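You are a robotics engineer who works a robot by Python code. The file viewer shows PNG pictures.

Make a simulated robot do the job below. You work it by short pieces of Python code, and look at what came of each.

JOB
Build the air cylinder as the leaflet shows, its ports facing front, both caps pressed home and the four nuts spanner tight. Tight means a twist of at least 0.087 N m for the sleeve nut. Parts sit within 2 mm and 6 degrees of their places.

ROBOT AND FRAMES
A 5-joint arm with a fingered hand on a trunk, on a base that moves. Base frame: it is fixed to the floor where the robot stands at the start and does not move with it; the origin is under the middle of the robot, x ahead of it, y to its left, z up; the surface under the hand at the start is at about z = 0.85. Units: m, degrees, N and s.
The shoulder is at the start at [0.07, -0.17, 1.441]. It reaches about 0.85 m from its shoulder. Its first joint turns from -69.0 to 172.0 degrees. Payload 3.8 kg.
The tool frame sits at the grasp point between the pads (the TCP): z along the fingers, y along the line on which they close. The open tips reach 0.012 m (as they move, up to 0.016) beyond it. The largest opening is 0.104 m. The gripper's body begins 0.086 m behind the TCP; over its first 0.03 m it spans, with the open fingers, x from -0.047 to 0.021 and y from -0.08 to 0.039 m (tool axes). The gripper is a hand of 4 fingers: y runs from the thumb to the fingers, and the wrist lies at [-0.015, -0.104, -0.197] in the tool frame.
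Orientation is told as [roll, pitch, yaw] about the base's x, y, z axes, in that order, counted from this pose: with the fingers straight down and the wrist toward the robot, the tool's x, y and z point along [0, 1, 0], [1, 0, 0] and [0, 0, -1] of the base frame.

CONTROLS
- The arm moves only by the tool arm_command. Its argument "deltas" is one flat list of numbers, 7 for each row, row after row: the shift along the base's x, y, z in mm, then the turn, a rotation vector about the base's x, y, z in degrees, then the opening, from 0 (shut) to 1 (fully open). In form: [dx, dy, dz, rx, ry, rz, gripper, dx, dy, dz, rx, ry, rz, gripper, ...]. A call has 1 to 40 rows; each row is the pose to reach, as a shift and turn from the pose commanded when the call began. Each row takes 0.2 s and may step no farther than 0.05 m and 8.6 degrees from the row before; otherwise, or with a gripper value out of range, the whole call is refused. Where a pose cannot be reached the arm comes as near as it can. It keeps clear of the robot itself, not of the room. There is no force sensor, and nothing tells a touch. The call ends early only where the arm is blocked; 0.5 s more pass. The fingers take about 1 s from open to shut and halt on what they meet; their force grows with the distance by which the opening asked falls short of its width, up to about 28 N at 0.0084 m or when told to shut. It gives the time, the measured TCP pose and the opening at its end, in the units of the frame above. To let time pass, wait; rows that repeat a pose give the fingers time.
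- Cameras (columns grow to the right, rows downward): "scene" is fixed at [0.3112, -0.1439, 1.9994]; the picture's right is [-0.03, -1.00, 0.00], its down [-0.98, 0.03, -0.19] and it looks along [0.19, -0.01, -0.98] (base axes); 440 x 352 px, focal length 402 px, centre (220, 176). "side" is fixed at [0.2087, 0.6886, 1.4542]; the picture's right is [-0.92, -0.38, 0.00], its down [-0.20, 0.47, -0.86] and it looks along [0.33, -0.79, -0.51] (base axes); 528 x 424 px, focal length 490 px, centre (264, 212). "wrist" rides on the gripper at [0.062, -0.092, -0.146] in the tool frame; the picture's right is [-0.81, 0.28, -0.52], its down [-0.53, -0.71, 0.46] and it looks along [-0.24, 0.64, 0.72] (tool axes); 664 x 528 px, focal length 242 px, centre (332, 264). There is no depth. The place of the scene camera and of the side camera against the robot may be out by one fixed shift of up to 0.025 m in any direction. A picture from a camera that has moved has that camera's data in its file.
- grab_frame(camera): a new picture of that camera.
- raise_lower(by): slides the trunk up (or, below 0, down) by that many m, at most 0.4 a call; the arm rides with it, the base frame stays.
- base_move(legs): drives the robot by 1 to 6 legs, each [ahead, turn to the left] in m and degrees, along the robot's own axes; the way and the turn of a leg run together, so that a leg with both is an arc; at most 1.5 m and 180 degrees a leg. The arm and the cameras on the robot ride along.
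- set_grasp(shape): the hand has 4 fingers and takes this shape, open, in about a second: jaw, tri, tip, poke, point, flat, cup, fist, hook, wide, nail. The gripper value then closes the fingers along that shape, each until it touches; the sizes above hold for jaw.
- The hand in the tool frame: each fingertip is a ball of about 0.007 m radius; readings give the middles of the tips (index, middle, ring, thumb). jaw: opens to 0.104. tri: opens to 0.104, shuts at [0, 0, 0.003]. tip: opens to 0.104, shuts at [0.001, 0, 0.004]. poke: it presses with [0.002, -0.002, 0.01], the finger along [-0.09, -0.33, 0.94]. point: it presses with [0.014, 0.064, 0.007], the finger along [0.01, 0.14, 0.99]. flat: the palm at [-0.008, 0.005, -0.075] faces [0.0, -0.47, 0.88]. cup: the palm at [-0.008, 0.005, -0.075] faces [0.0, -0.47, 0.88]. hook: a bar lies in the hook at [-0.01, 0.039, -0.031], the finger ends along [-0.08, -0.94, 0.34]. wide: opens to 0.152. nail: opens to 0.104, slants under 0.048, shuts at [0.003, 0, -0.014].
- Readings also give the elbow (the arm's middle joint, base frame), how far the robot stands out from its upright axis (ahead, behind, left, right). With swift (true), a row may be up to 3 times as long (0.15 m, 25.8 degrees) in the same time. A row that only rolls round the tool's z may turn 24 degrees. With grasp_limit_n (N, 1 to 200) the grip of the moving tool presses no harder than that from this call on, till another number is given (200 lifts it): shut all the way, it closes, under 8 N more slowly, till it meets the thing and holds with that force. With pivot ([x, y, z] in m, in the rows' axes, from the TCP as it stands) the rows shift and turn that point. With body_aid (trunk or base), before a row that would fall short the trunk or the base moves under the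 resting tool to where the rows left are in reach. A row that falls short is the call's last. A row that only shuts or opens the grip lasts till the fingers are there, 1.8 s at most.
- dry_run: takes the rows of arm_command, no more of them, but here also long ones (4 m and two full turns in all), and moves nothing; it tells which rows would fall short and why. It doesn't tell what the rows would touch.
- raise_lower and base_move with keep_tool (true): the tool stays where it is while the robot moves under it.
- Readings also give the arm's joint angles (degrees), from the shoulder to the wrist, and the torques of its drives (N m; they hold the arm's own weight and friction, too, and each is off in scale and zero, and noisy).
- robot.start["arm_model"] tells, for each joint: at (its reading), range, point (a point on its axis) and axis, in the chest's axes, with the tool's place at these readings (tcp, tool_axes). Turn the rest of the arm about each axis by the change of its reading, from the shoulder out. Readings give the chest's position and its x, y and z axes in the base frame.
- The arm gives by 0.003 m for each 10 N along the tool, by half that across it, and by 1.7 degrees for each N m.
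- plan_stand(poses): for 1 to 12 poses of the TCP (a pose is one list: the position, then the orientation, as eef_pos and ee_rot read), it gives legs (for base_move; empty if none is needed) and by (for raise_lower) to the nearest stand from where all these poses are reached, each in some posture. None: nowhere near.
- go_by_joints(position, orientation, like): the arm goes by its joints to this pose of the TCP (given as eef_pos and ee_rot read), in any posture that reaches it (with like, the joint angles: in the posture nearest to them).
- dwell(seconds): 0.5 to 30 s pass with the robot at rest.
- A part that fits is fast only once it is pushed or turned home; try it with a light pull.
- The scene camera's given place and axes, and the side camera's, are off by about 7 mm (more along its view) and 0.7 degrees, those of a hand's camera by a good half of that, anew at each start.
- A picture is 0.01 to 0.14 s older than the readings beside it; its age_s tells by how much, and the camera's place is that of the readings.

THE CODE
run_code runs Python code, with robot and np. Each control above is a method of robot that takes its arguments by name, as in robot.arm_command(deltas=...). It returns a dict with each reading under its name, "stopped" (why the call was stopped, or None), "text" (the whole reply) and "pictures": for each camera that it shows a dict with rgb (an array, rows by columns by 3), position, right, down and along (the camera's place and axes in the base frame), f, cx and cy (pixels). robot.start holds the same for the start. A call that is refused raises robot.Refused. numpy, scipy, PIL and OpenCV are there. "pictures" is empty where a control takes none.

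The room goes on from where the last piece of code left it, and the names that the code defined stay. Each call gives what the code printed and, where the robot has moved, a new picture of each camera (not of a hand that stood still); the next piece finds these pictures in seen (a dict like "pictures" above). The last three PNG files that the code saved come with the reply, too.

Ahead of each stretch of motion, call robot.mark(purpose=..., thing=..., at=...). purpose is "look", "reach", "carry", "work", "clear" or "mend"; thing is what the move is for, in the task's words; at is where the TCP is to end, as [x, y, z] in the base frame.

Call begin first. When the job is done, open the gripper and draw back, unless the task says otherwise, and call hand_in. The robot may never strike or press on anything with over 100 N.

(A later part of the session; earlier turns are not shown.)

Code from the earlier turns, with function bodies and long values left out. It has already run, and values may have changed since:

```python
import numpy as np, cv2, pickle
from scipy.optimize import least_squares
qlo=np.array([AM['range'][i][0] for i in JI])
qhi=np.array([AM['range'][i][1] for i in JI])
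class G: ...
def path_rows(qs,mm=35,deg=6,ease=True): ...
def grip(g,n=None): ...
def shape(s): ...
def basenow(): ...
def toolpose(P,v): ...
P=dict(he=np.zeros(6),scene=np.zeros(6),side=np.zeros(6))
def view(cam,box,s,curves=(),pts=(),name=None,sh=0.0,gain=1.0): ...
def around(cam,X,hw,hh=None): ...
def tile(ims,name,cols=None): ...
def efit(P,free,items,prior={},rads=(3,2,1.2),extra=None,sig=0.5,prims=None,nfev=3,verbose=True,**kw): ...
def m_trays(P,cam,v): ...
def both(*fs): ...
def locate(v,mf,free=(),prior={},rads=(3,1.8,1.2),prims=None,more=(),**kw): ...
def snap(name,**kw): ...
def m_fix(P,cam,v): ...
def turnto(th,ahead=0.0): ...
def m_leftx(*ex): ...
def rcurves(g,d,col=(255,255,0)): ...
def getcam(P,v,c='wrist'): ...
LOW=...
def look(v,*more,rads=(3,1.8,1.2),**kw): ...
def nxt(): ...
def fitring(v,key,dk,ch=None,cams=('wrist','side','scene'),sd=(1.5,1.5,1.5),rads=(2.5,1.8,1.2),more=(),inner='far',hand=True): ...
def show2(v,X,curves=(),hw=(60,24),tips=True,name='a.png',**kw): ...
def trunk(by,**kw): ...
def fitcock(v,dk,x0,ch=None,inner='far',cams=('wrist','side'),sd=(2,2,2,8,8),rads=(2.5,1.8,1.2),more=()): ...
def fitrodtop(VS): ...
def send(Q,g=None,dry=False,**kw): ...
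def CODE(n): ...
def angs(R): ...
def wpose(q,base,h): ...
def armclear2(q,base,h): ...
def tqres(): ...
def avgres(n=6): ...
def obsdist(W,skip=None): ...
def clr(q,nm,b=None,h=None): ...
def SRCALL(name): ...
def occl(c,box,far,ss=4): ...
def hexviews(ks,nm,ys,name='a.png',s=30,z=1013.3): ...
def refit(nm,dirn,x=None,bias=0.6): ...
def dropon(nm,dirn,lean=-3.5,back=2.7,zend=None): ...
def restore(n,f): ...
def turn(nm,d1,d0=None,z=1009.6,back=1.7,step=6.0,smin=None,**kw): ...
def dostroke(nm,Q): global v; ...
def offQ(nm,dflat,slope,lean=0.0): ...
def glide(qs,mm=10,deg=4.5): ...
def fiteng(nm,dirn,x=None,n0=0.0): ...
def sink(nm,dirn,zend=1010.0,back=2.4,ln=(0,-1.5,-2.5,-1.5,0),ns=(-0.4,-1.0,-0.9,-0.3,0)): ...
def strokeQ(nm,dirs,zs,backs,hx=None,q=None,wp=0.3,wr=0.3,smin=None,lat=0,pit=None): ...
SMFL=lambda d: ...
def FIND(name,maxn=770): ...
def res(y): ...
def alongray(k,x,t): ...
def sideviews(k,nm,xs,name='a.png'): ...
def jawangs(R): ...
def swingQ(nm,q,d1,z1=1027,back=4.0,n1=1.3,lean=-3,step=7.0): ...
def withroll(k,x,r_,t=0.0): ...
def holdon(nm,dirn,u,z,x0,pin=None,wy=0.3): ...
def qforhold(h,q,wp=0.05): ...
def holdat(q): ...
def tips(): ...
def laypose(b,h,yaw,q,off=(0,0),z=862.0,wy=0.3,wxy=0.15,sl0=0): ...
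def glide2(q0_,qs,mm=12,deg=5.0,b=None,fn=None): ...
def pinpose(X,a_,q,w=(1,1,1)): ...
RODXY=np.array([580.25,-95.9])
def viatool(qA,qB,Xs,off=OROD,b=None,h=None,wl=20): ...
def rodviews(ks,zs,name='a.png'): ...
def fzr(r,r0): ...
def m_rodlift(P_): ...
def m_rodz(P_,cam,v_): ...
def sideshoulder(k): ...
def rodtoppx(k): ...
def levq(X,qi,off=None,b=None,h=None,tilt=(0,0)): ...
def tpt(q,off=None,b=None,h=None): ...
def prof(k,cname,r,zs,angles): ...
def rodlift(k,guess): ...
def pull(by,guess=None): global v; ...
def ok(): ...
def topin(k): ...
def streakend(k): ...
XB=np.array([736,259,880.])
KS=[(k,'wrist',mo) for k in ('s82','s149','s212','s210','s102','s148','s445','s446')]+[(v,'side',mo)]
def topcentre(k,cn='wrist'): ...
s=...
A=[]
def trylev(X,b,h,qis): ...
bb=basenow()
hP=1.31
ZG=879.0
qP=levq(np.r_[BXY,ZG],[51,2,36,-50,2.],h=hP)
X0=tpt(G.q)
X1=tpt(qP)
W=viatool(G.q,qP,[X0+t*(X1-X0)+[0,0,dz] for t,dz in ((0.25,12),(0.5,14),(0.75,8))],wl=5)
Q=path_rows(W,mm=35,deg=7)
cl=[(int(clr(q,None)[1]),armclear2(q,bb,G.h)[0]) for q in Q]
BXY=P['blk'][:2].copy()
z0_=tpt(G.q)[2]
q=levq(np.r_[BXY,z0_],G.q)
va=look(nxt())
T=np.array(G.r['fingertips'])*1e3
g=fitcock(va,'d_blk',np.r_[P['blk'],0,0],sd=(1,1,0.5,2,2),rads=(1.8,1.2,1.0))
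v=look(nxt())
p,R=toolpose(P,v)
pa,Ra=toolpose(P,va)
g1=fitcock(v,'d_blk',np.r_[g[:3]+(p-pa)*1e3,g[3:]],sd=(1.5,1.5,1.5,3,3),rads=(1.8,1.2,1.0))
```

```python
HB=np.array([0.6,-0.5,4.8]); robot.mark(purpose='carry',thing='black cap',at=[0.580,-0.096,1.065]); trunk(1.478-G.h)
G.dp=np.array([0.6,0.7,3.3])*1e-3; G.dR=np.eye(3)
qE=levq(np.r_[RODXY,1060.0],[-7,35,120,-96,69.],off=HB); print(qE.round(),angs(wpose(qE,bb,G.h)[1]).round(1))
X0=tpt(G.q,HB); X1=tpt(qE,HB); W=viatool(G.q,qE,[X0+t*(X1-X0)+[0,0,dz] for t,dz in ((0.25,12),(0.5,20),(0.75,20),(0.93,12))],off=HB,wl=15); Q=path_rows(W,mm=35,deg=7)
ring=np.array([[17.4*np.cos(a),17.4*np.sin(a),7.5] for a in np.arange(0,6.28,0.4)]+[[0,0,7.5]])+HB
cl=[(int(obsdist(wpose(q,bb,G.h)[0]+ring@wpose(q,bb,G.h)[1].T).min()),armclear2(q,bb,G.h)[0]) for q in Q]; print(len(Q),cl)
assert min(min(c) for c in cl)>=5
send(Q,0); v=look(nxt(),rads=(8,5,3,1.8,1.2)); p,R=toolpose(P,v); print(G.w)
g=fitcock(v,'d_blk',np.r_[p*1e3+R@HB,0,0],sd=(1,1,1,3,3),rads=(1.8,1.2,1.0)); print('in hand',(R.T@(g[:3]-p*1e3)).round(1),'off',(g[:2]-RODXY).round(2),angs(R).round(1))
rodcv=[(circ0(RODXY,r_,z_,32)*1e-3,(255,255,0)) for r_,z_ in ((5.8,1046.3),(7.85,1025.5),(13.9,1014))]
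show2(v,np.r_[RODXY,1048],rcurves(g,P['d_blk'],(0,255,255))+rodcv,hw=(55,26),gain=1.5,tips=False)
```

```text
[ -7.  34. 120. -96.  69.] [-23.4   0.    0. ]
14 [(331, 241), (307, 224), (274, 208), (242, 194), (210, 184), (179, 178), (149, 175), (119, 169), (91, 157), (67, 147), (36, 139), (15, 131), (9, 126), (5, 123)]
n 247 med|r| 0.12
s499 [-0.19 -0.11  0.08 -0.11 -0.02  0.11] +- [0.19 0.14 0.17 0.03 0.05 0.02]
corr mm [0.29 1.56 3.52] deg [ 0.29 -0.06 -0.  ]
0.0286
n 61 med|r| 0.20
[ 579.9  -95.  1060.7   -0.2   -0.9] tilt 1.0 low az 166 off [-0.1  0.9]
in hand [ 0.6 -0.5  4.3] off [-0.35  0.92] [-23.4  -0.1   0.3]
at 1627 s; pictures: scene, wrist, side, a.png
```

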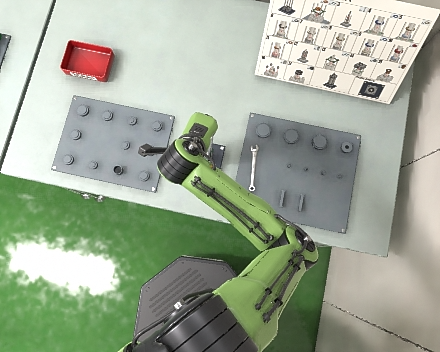

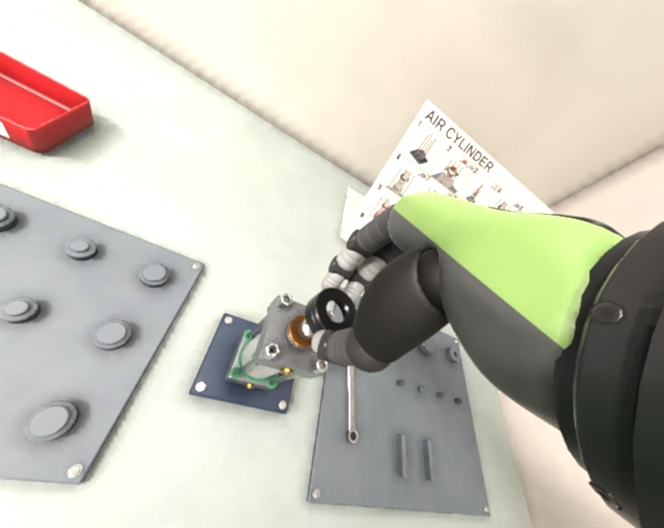

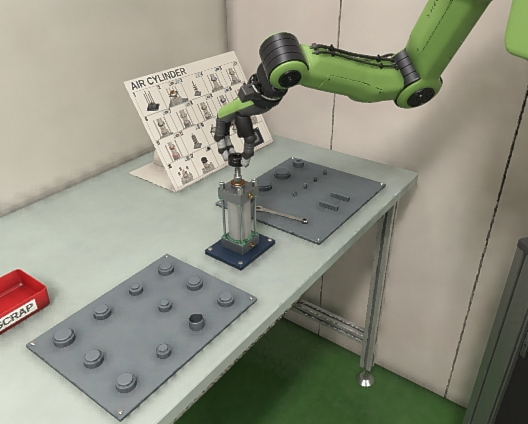

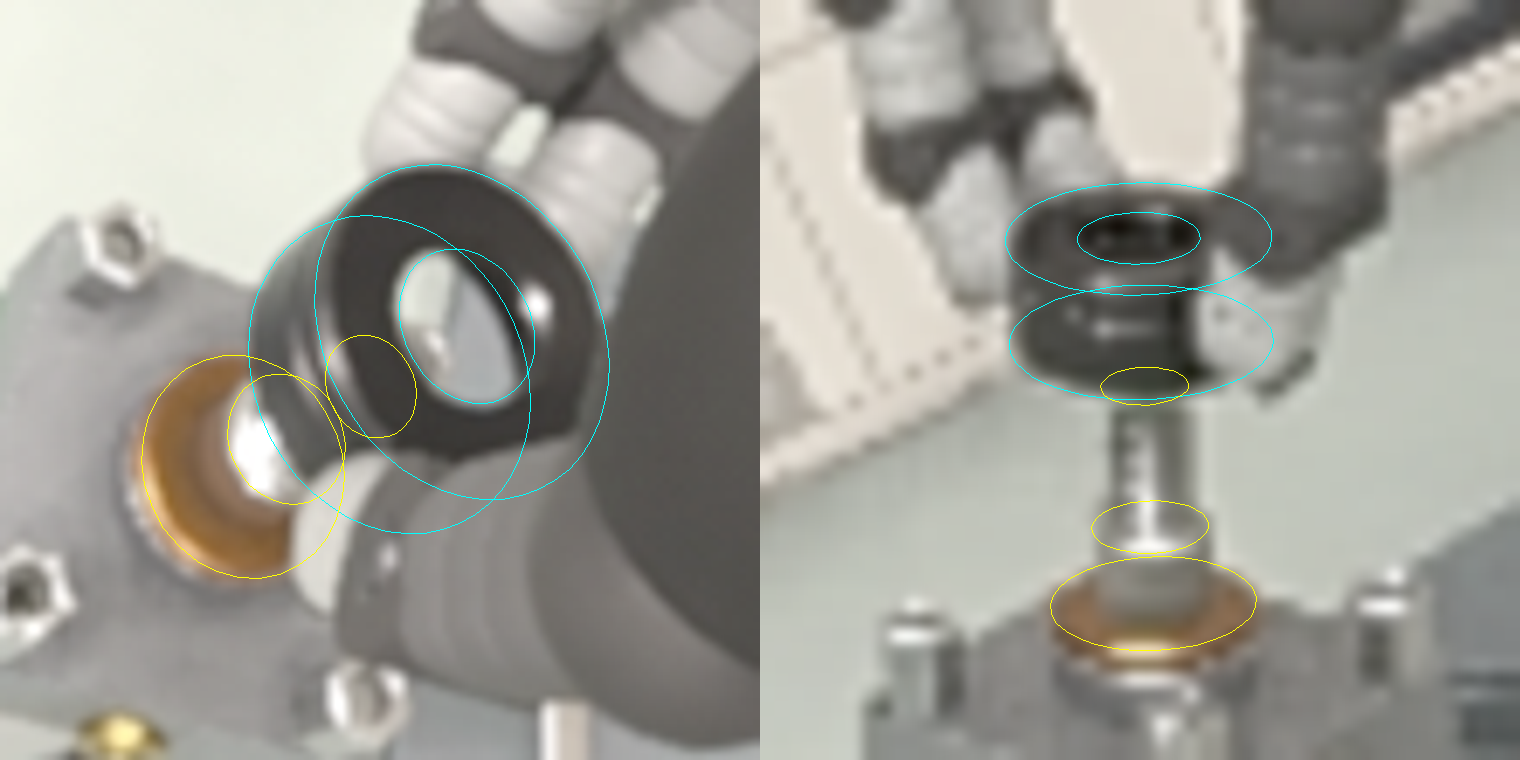

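```python
rt=fitrodtop([('s494','wrist'),('s494','side'),('s495','wrist'),('s495','side')]); HB=np.array([0.6,-0.5,4.6]); CXY=0.5*(rt+np.array([580.27,-95.8]))
def downQ(zs,xy):
    Q=[];q=G.q
    for z_ in zs: q=levq(np.r_[xy,z_],q,off=HB); Q.append(q)
    return np.array(Q)
robot.mark(purpose='carry',thing='black cap',at=[0.580,-0.096,1.015]); send(downQ((1057,1050,1041,1032,1026,1024),CXY),0)
v=look(nxt()); p,R=toolpose(P,v); rA=0.5*(avgres(1).mean(0)+tqres())
g=fitcock(v,'d_blk',np.r_[p*1e3+R@HB,0,0],sd=(1,1,1,3,3),rads=(1.8,1.2,1.0),inner=None); print('in hand',(R.T@(g[:3]-p*1e3)).round(1),'off',(g[:2]-CXY).round(2),(tpt(G.q,HB)-np.r_[CXY,0]).round(2),angs(R).round(1),G.w)
show2(v,np.r_[RODXY,1025],rcurves(g,P['d_blk'],(0,255,255))+rodcv,hw=(55,26),gain=1.5,tips=False)
```

```text
n 80 med|r| 0.23
rod top [579.96 -95.99] [0.24 0.31]
n 199 med|r| 0.12
s500 [ 0.57 -0.01 -0.47 -0.02 -0.04 -0.06] +- [0.17 0.12 0.15 0.03 0.06 0.03]
corr mm [-0.43  0.82  3.07] deg [ 0.21  0.01 -0.01]
n 32 med|r| 0.24
[ 579.8  -96.7 1024.     0.7    2.3] tilt 2.4 low az -16 off [-0.3 -0.8]
in hand [ 0.7 -0.   4.2] off [-0.27 -0.78] [  -0.75   -0.75 1023.55] [-16.2  -0.   -0.1] 0.0289
at 1629 s; pictures: scene, wrist, side, a.png
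```

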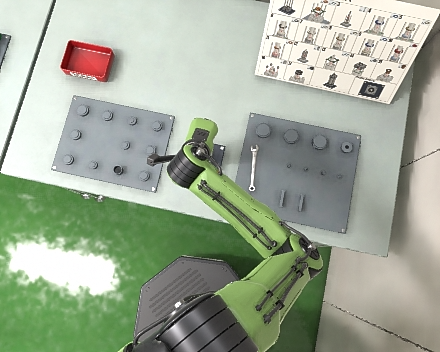

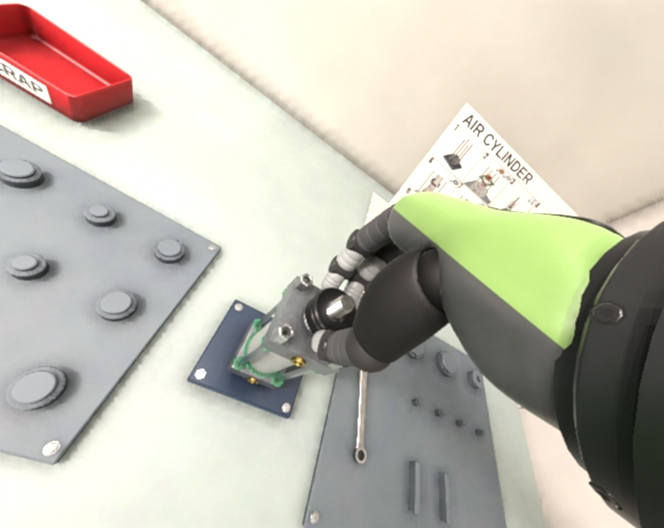

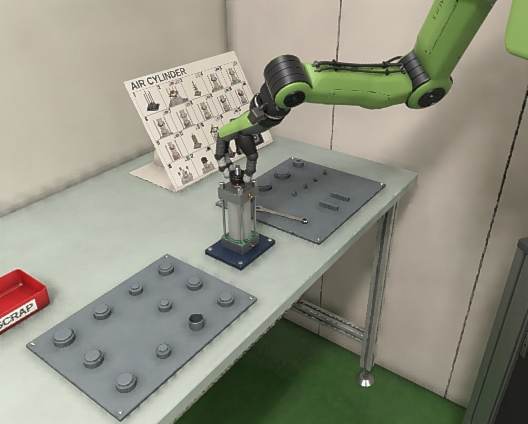

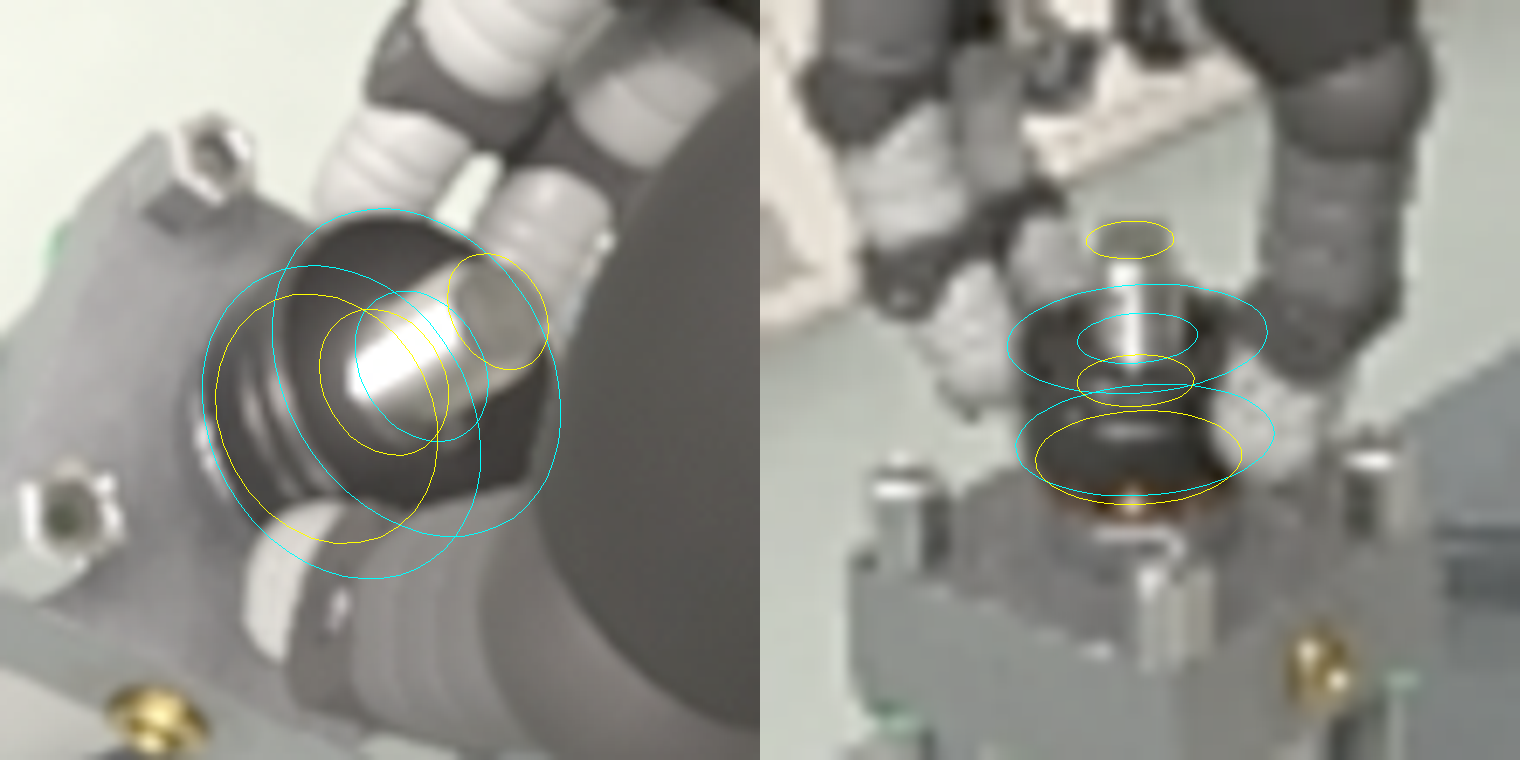

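```python
OROD=HB.copy(); LOG=[]
def capstate(tag=''):
    global v,g
    r=tqres(); v=nxt(); o=snap(v); o['built']=1; locate(v,both(m_trays,m_fix,m_leftx(*G.skip)),rads=(3,1.8,1.2)); r=0.5*(r+tqres()); F=fzr(r,rA); p,R=toolpose(P,v); X=p*1e3+R@HB
    LOG.append((v,G.h,X[2],F[2])); print(tag,v,'trunk %.1f cmd %.1f hand %.1f'%(G.h*1e3,tpt(G.q,HB)[2],X[2]),'F',F,'xy',(X[:2]-CXY).round(1),angs(R).round(1),G.w,(np.array(G.r['fingertips'])[[0,1,3]]*1e3).round(1).tolist()); return X
xy=CXY-0.25*np.array([0.75,0.75])
send(downQ((1022.5,1020.5,1018.5,1016.5,1014.5),xy),0); X=capstate(); p,R=toolpose(P,v)
g=fitcock(v,'d_blk',np.r_[X,0,0],sd=(0.7,0.7,1.5,3,3),rads=(1.8,1.2,1.0),inner=None); print('in hand',(R.T@(g[:3]-p*1e3)).round(1))
show2(v,np.r_[RODXY,1018],rcurves(g,P['d_blk'],(0,255,255))+rodcv[:2],hw=(50,24),gain=1.5,tips=False); show2(v,np.r_[RODXY,1018],[],hw=(50,24),gain=1.5,tips=False,name='b.png')
```

```text
n 205 med|r| 0.11
s501 [ 0.25 -0.51 -0.12  0.03 -0.01 -0.11] +- [0.16 0.11 0.15 0.03 0.05 0.03]
 s501 trunk 1478.0 cmd 1014.5 hand 1014.6 F [-2.2  1.1 -0.6] xy [-0.2 -0.1] [-14.4   0.   -0.1] 0.0277 [[9.2, 20.2, 3.4], [-9.2, 20.1, 3.6], [1.5, -20.3, 1.6]]
n 32 med|r| 0.10
[ 580.1  -96.  1015.8    0.4    0.5] tilt 0.7 low az -39 off [-0.1 -0.1]
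in hand [ 0.6 -0.4  3.4]
at 1630 s; pictures: scene, wrist, side, a.png, b.png
```

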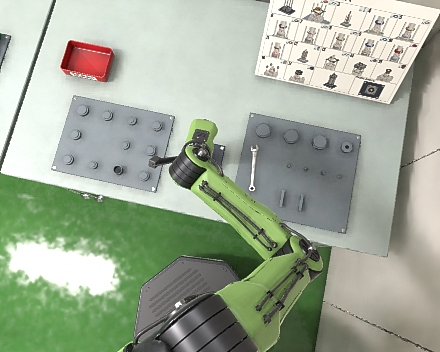

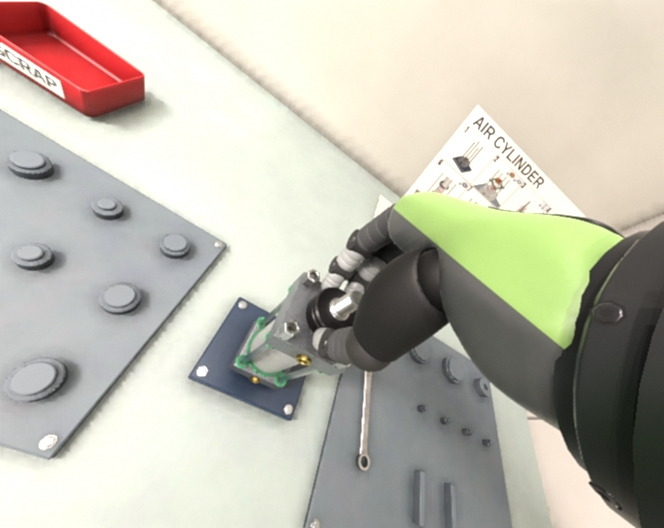

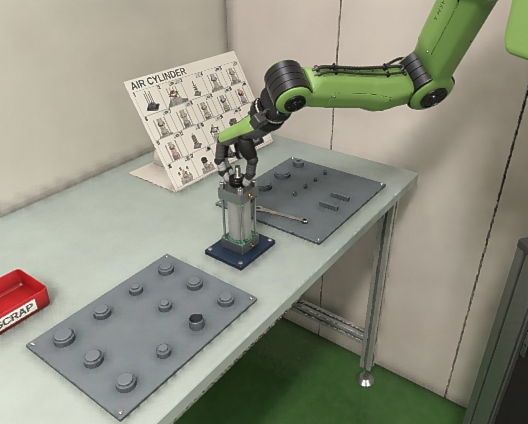

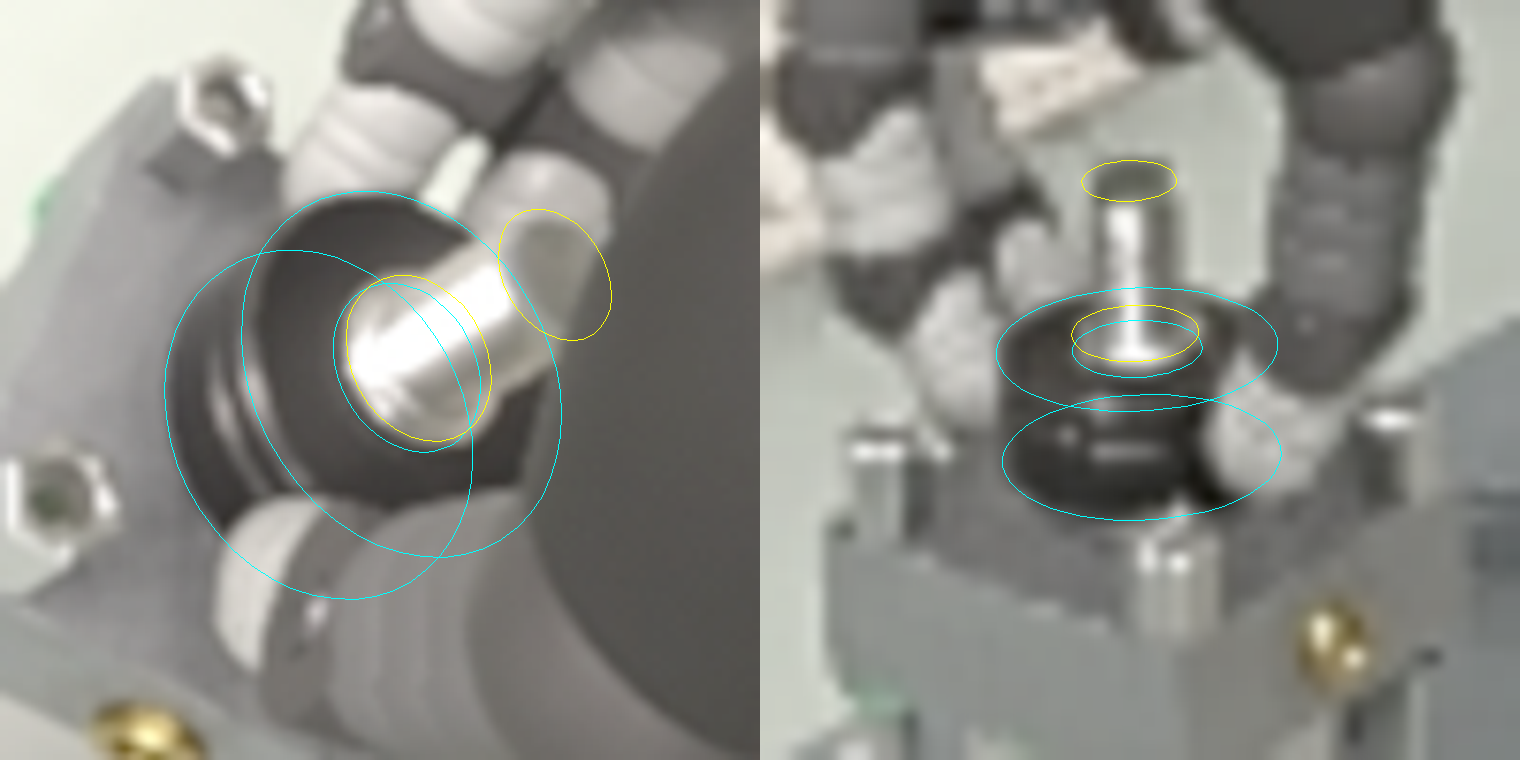

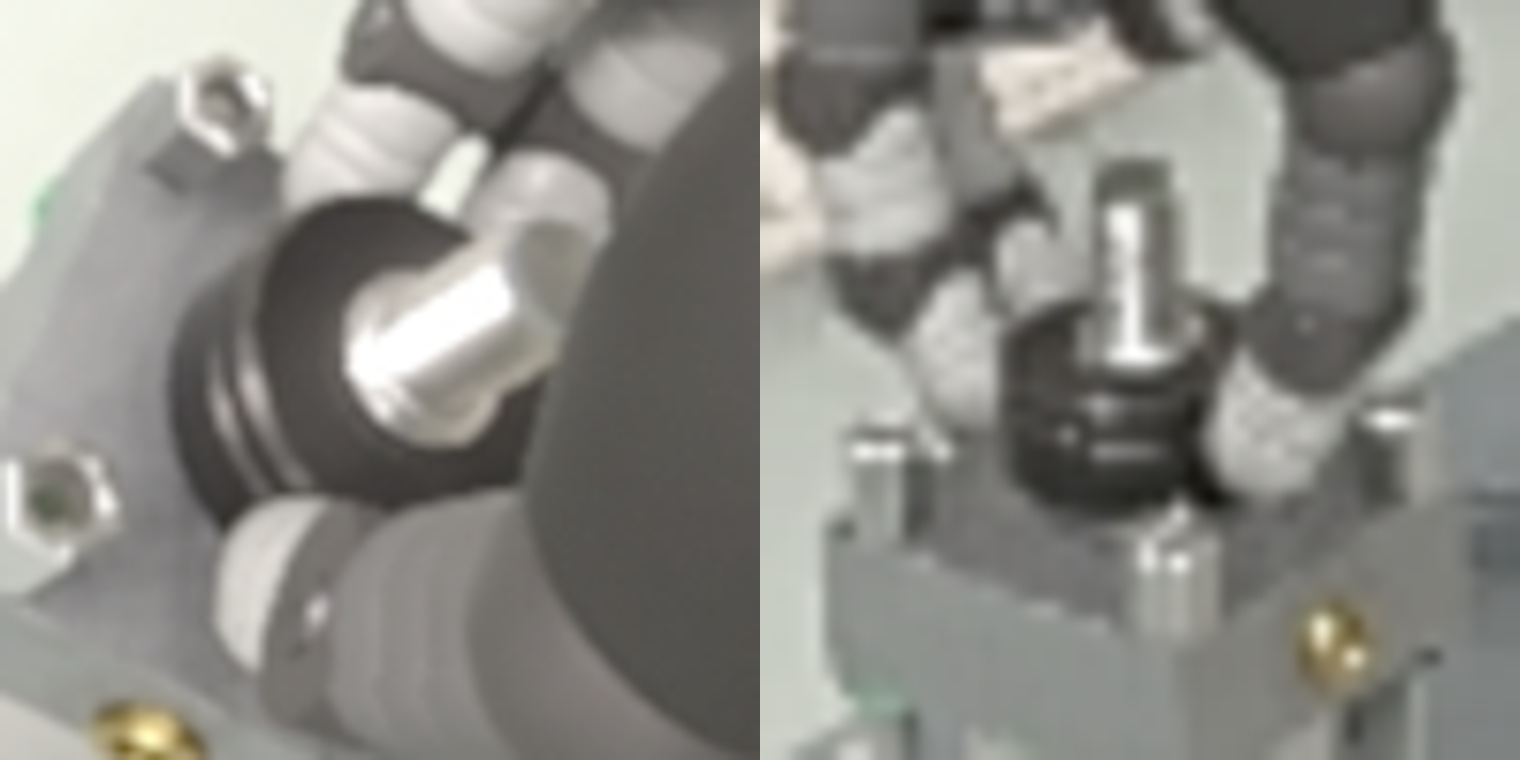

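```python
for n in ['capstate','trunk','grip','downQ','send','fzr']:
    try:
        print(SRCALL(n)[-1] if isinstance(SRCALL(n),list) else SRCALL(n))
    except Exception as e:
        print(n,'ERR',e)
```

```text
capstate ERR cannot access local variable 'last' where it is not associated with a value
# 124 def trunk(by,**kw):
    r=robot.raise_lower(by=float(by),**kw); G.hc+=by; upd(r)
    if abs(G.hr-G.hc)>0.006: print('TRUNK reading differs',G.hr,G.hc)
# 124 def trunk(by,**kw):
    r=robot.raise_lower(by=float(by),**kw); G.hc+=by; upd(r)
    if abs(G.hr-G.hc)>0.006: print('TRUNK reading differs',G.hr,G.hc)
None
# 10 def grip(g,n=None):
    kw={} if n is None else dict(grasp_limit_n=n)
    r=robot.arm_command(deltas=[0,0,0,0,0,0,float(g)],**kw); G.g=g; upd(r)
# 10 def grip(g,n=None):
    kw={} if n is None else dict(grasp_limit_n=n)
    r=robot.arm_command(deltas=[0,0,0,0,0,0,float(g)],**kw); G.g=g; upd(r)
None
downQ ERR cannot access local variable 'last' where it is not associated with a value
# 433 def send(Q,g=None,dry=False,**kw):
    r=_send0(Q,g,dry=dry,**kw)
    if not dry and (r['stopped'] or 'out of reach' in r['text']):
        resync(); raise RuntimeError('HALT: '+str(r['stopped'])+' | '+' '.join(l for l in r['text'].split(chr(10)) if 'reach' in l))
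    return r
# 433 def send(Q,g=None,dry=False,**kw):
    r=_send0(Q,g,dry=dry,**kw)
    if not dry and (r['stopped'] or 'out of reach' in r['text']):
        resync(); raise RuntimeError('HALT: '+str(r['stopped'])+' | '+' '.join(l for l in r['text'].split(chr(10)) if 'reach' in l))
    return r
None
fzr ERR cannot access local variable 'last' where it is not associated with a value
at 1630 s; pictures: none, as the robot has not moved
```

```python
import inspect
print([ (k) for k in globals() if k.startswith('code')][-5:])
for n in ['capstate','downQ','fzr']:
    try: FIND(n)
    except Exception as e: print(n,'ERR',e)
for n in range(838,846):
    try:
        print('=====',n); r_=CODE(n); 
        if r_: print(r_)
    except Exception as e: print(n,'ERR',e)
```

```text
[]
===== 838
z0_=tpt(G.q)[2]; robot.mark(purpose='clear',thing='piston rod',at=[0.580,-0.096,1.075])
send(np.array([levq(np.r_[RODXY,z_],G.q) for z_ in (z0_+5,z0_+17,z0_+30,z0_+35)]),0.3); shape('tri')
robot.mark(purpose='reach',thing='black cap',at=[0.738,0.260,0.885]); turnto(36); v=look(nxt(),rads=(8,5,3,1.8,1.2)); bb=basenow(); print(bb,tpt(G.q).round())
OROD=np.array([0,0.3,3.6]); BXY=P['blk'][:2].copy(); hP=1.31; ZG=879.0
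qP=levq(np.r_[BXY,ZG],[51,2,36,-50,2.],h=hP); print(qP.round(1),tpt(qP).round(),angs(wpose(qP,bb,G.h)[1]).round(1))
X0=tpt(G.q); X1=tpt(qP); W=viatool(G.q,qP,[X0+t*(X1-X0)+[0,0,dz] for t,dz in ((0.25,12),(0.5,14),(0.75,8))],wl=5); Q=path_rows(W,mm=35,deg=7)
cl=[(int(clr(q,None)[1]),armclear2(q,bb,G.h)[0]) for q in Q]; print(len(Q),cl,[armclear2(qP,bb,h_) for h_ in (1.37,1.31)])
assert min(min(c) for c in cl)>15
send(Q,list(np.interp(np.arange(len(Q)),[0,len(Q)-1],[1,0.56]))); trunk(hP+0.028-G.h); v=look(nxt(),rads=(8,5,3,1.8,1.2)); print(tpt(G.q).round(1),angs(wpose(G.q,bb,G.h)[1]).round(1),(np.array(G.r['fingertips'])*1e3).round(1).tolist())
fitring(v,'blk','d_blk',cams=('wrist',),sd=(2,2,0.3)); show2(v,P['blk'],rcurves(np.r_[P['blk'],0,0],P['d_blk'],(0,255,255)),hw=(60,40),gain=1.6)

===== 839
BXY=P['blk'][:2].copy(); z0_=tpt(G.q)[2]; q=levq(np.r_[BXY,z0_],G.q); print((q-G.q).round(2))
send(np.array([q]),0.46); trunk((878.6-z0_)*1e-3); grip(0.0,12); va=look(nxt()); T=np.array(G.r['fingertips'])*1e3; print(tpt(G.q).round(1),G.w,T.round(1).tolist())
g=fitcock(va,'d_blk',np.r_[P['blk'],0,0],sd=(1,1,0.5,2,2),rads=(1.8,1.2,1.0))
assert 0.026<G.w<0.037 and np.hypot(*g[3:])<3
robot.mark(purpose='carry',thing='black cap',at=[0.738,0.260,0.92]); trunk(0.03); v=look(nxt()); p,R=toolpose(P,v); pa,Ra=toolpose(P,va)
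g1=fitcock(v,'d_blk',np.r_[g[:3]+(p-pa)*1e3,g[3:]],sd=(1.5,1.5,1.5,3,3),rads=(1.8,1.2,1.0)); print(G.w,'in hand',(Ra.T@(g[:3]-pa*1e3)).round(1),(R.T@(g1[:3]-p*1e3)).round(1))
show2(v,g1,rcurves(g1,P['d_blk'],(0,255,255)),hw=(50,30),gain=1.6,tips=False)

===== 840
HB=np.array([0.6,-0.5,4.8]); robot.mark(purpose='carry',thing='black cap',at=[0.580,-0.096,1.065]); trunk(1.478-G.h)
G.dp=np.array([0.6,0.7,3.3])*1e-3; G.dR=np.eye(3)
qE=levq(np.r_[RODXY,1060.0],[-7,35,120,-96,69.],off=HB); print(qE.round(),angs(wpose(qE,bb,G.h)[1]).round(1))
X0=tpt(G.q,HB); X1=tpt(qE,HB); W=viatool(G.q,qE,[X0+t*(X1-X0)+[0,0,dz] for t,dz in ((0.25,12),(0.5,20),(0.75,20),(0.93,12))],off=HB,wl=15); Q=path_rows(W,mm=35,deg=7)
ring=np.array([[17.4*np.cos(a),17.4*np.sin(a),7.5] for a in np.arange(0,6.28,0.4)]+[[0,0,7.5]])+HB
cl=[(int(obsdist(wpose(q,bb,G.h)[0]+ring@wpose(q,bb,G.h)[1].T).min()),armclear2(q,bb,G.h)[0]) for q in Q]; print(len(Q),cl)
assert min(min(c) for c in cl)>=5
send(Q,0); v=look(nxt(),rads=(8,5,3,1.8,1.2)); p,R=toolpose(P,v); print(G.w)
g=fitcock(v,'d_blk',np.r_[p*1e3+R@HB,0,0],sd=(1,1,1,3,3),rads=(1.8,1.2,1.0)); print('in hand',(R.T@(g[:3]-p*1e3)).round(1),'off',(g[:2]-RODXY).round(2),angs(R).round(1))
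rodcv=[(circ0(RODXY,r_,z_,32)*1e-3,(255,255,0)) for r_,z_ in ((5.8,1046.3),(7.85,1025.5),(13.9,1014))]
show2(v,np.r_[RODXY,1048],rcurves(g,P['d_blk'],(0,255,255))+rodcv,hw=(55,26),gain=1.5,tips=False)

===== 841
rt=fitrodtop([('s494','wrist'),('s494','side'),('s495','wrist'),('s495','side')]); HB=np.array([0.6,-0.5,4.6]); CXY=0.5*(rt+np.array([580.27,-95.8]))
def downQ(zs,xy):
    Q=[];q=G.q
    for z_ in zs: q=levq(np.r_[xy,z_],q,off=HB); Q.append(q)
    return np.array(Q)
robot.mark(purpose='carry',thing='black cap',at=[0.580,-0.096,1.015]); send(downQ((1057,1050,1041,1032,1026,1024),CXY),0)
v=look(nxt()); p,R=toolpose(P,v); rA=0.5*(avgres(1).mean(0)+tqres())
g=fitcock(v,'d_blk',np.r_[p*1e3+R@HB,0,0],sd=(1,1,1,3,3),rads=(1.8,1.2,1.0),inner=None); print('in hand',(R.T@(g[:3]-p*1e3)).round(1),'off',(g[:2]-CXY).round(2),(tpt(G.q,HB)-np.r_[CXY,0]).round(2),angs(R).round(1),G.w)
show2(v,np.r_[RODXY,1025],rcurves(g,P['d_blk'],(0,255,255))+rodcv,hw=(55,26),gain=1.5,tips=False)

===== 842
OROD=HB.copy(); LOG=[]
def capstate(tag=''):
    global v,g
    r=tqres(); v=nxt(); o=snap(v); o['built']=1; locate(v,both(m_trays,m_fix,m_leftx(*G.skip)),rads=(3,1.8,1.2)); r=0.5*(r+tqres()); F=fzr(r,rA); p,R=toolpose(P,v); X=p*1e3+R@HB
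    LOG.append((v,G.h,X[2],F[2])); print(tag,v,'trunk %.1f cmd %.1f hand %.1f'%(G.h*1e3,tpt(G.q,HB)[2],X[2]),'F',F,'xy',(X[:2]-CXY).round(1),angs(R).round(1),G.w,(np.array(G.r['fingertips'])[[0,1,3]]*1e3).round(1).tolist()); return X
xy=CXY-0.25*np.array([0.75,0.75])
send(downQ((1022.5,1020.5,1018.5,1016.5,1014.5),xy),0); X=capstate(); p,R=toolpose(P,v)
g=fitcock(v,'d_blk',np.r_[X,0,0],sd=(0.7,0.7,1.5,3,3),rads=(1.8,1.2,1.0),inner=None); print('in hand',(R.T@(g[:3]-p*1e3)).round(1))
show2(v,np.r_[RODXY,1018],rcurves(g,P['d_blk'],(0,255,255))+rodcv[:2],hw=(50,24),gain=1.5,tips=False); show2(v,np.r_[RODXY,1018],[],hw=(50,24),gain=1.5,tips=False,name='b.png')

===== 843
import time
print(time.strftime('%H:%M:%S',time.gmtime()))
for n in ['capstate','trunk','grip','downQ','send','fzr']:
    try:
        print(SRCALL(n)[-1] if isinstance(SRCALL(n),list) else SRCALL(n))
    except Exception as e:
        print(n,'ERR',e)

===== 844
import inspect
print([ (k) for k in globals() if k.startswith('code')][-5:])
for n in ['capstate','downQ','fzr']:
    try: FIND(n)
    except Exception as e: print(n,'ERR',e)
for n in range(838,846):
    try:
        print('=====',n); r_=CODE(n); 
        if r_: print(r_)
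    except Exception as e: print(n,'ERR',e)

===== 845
at 1630 s; pictures: none, as the robot has not moved
```

```python
robot.mark(purpose='work',thing='black cap',at=[0.580,-0.096,1.008])
grip(0.0,22); X=capstate('firm')
trunk(-0.005); X=capstate('-5'); p,R=toolpose(P,v)
g=fitcock(v,'d_blk',np.r_[X,0,0],sd=(0.7,0.7,1.5,3,3),rads=(1.8,1.2,1.0),inner=None); print('in hand',(R.T@(g[:3]-p*1e3)).round(1))
show2(v,np.r_[RODXY,1014],rcurves(g,P['d_blk'],(0,255,255))+rodcv[:2],hw=(50,24),gain=1.5,tips=False); show2(v,np.r_[RODXY,1014],[],hw=(50,24),gain=1.5,tips=False,name='b.png')
```

```text
n 203 med|r| 0.11
s502 [ 0.16 -0.5  -0.2   0.04 -0.   -0.09] +- [0.16 0.11 0.15 0.03 0.05 0.03]
firm s502 trunk 1478.0 cmd 1014.5 hand 1014.6 F [-1.3  0.1 -1. ] xy [-0.2 -0.1] [-14.4   0.   -0.1] 0.0262 [[9.5, 18.0, 3.4], [-7.8, 20.1, 4.1], [-0.1, -18.0, 1.6]]
n 200 med|r| 0.09
s503 [ 0.24 -0.56 -0.17  0.02 -0.07 -0.06] +- [0.16 0.11 0.15 0.03 0.05 0.03]
-5 s503 trunk 1473.0 cmd 1009.5 hand 1013.4 F [  0.4   1.3 -13.2] xy [0.  1.2] [-14.3   0.2   0. ] 0.023 [[10.5, 17.1, 4.1], [-10.2, 17.2, 3.4], [-0.1, -18.0, 1.6]]
n 19 med|r| 0.37
[ 579.5  -95.4 1013.    -2.4    0.8] tilt 2.5 low az 71 off [-0.6  0.4]
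in hand [-0.3 -0.9  5. ]
at 1632 s; pictures: scene, wrist, side, a.png, b.png
```

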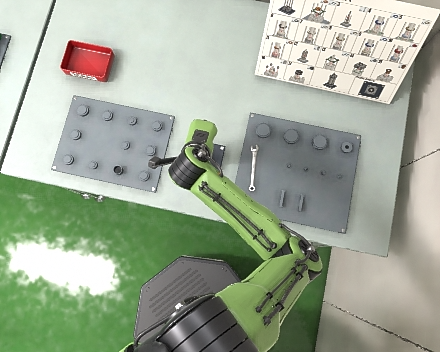

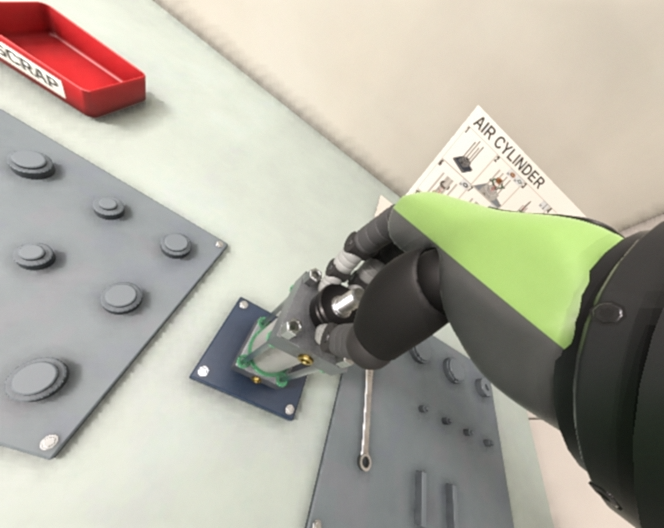

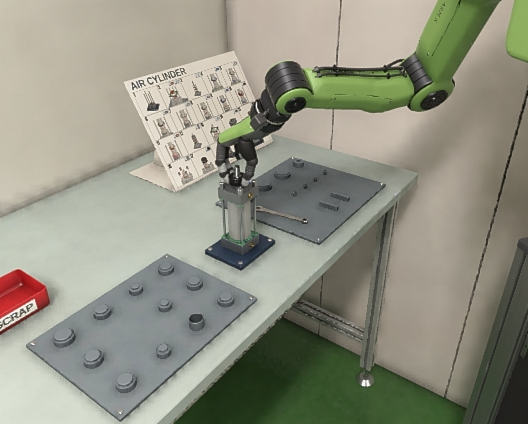

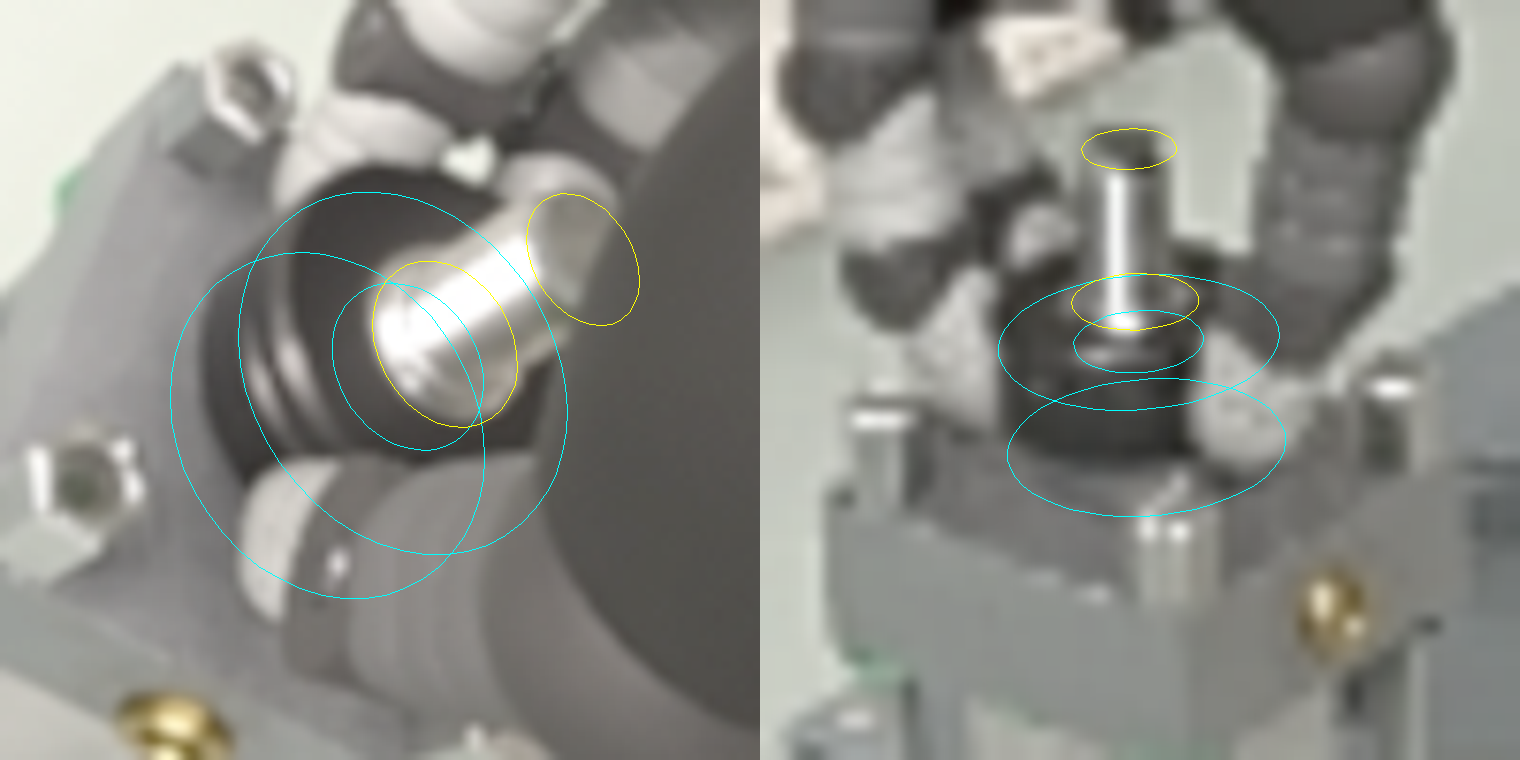

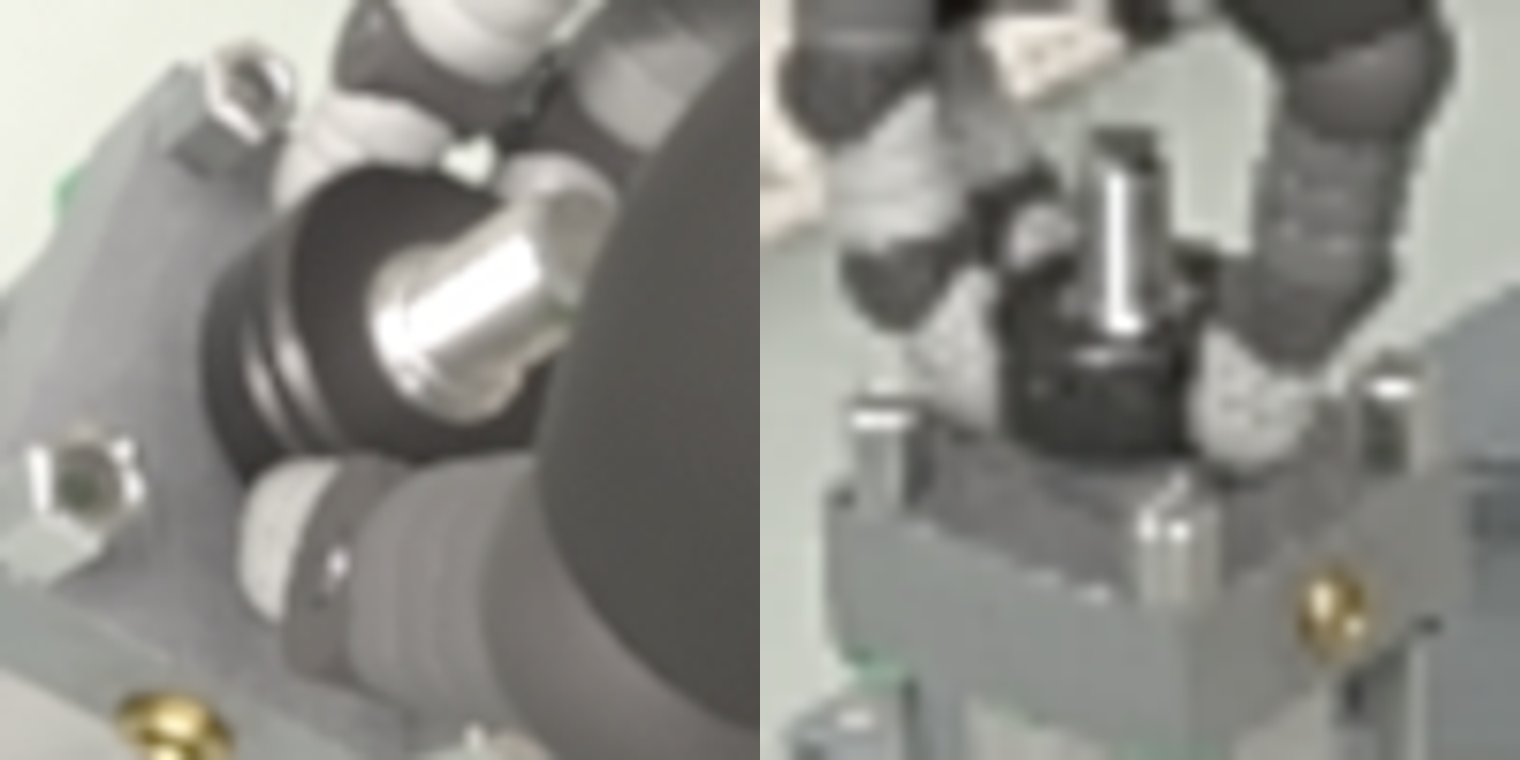

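```python
print(P['d_blk'])
for k,nm in (('s501','a.png'),('s502','b.png'),('s503','c.png')):
    show2(k,np.r_[RODXY,1016],rcurves(np.r_[CXY,1015,0,0],P['d_blk'],(0,255,255))+rodcv[:2],hw=(50,24),gain=1.9,tips=False,name=nm)
SRCALL('rcurves'); SRCALL('fitcock')
```

```text
[17.4345  8.0416 14.9586]
# 54 def rcurves(g,d,col=(255,255,0)):
    o=np.array(g[:3]); Rr=objR(g) if len(g)==6 else (rvm(np.array([g[3],g[4],0.])) if len(g)==5 else np.eye(3)); h=d[2]/2
    return [((c@Rr.T+o)*1e-3,col) for c in (circ([0,0,h],d[0]),circ([0,0,h],d[1]),circ([0,0,-h],d[0]))]
# 181 def fitcock(v,dk,x0,ch=None,inner='far',cams=('wrist','side'),sd=(2,2,2,8,8),rads=(2.5,1.8,1.2),more=()):
    P['t5']=np.array(x0,float); mo=m_obj('t5',l_ring(dk,ch,inner))
    efit(P,['t5'],[(v,c,mo) for c in cams]+[(a,b,mo) for a,b in more],prior=dict(t5=(P['t5'].copy(),list(sd))),rads=rads,prims=G.prims)
    g=P['t5']; n=rvm(np.array([g[3],g[4],0.]))[:,2]; print(g.round(1),'tilt %.1f low az %.0f'%(np.hypot(*g[3:]),np.degrees(np.arctan2(n[1],n[0]))),'off',(g[:2]-axisat(g[2])[:2]).round(1)); return g
at 1632 s; pictures: a.png, b.png, c.png
```

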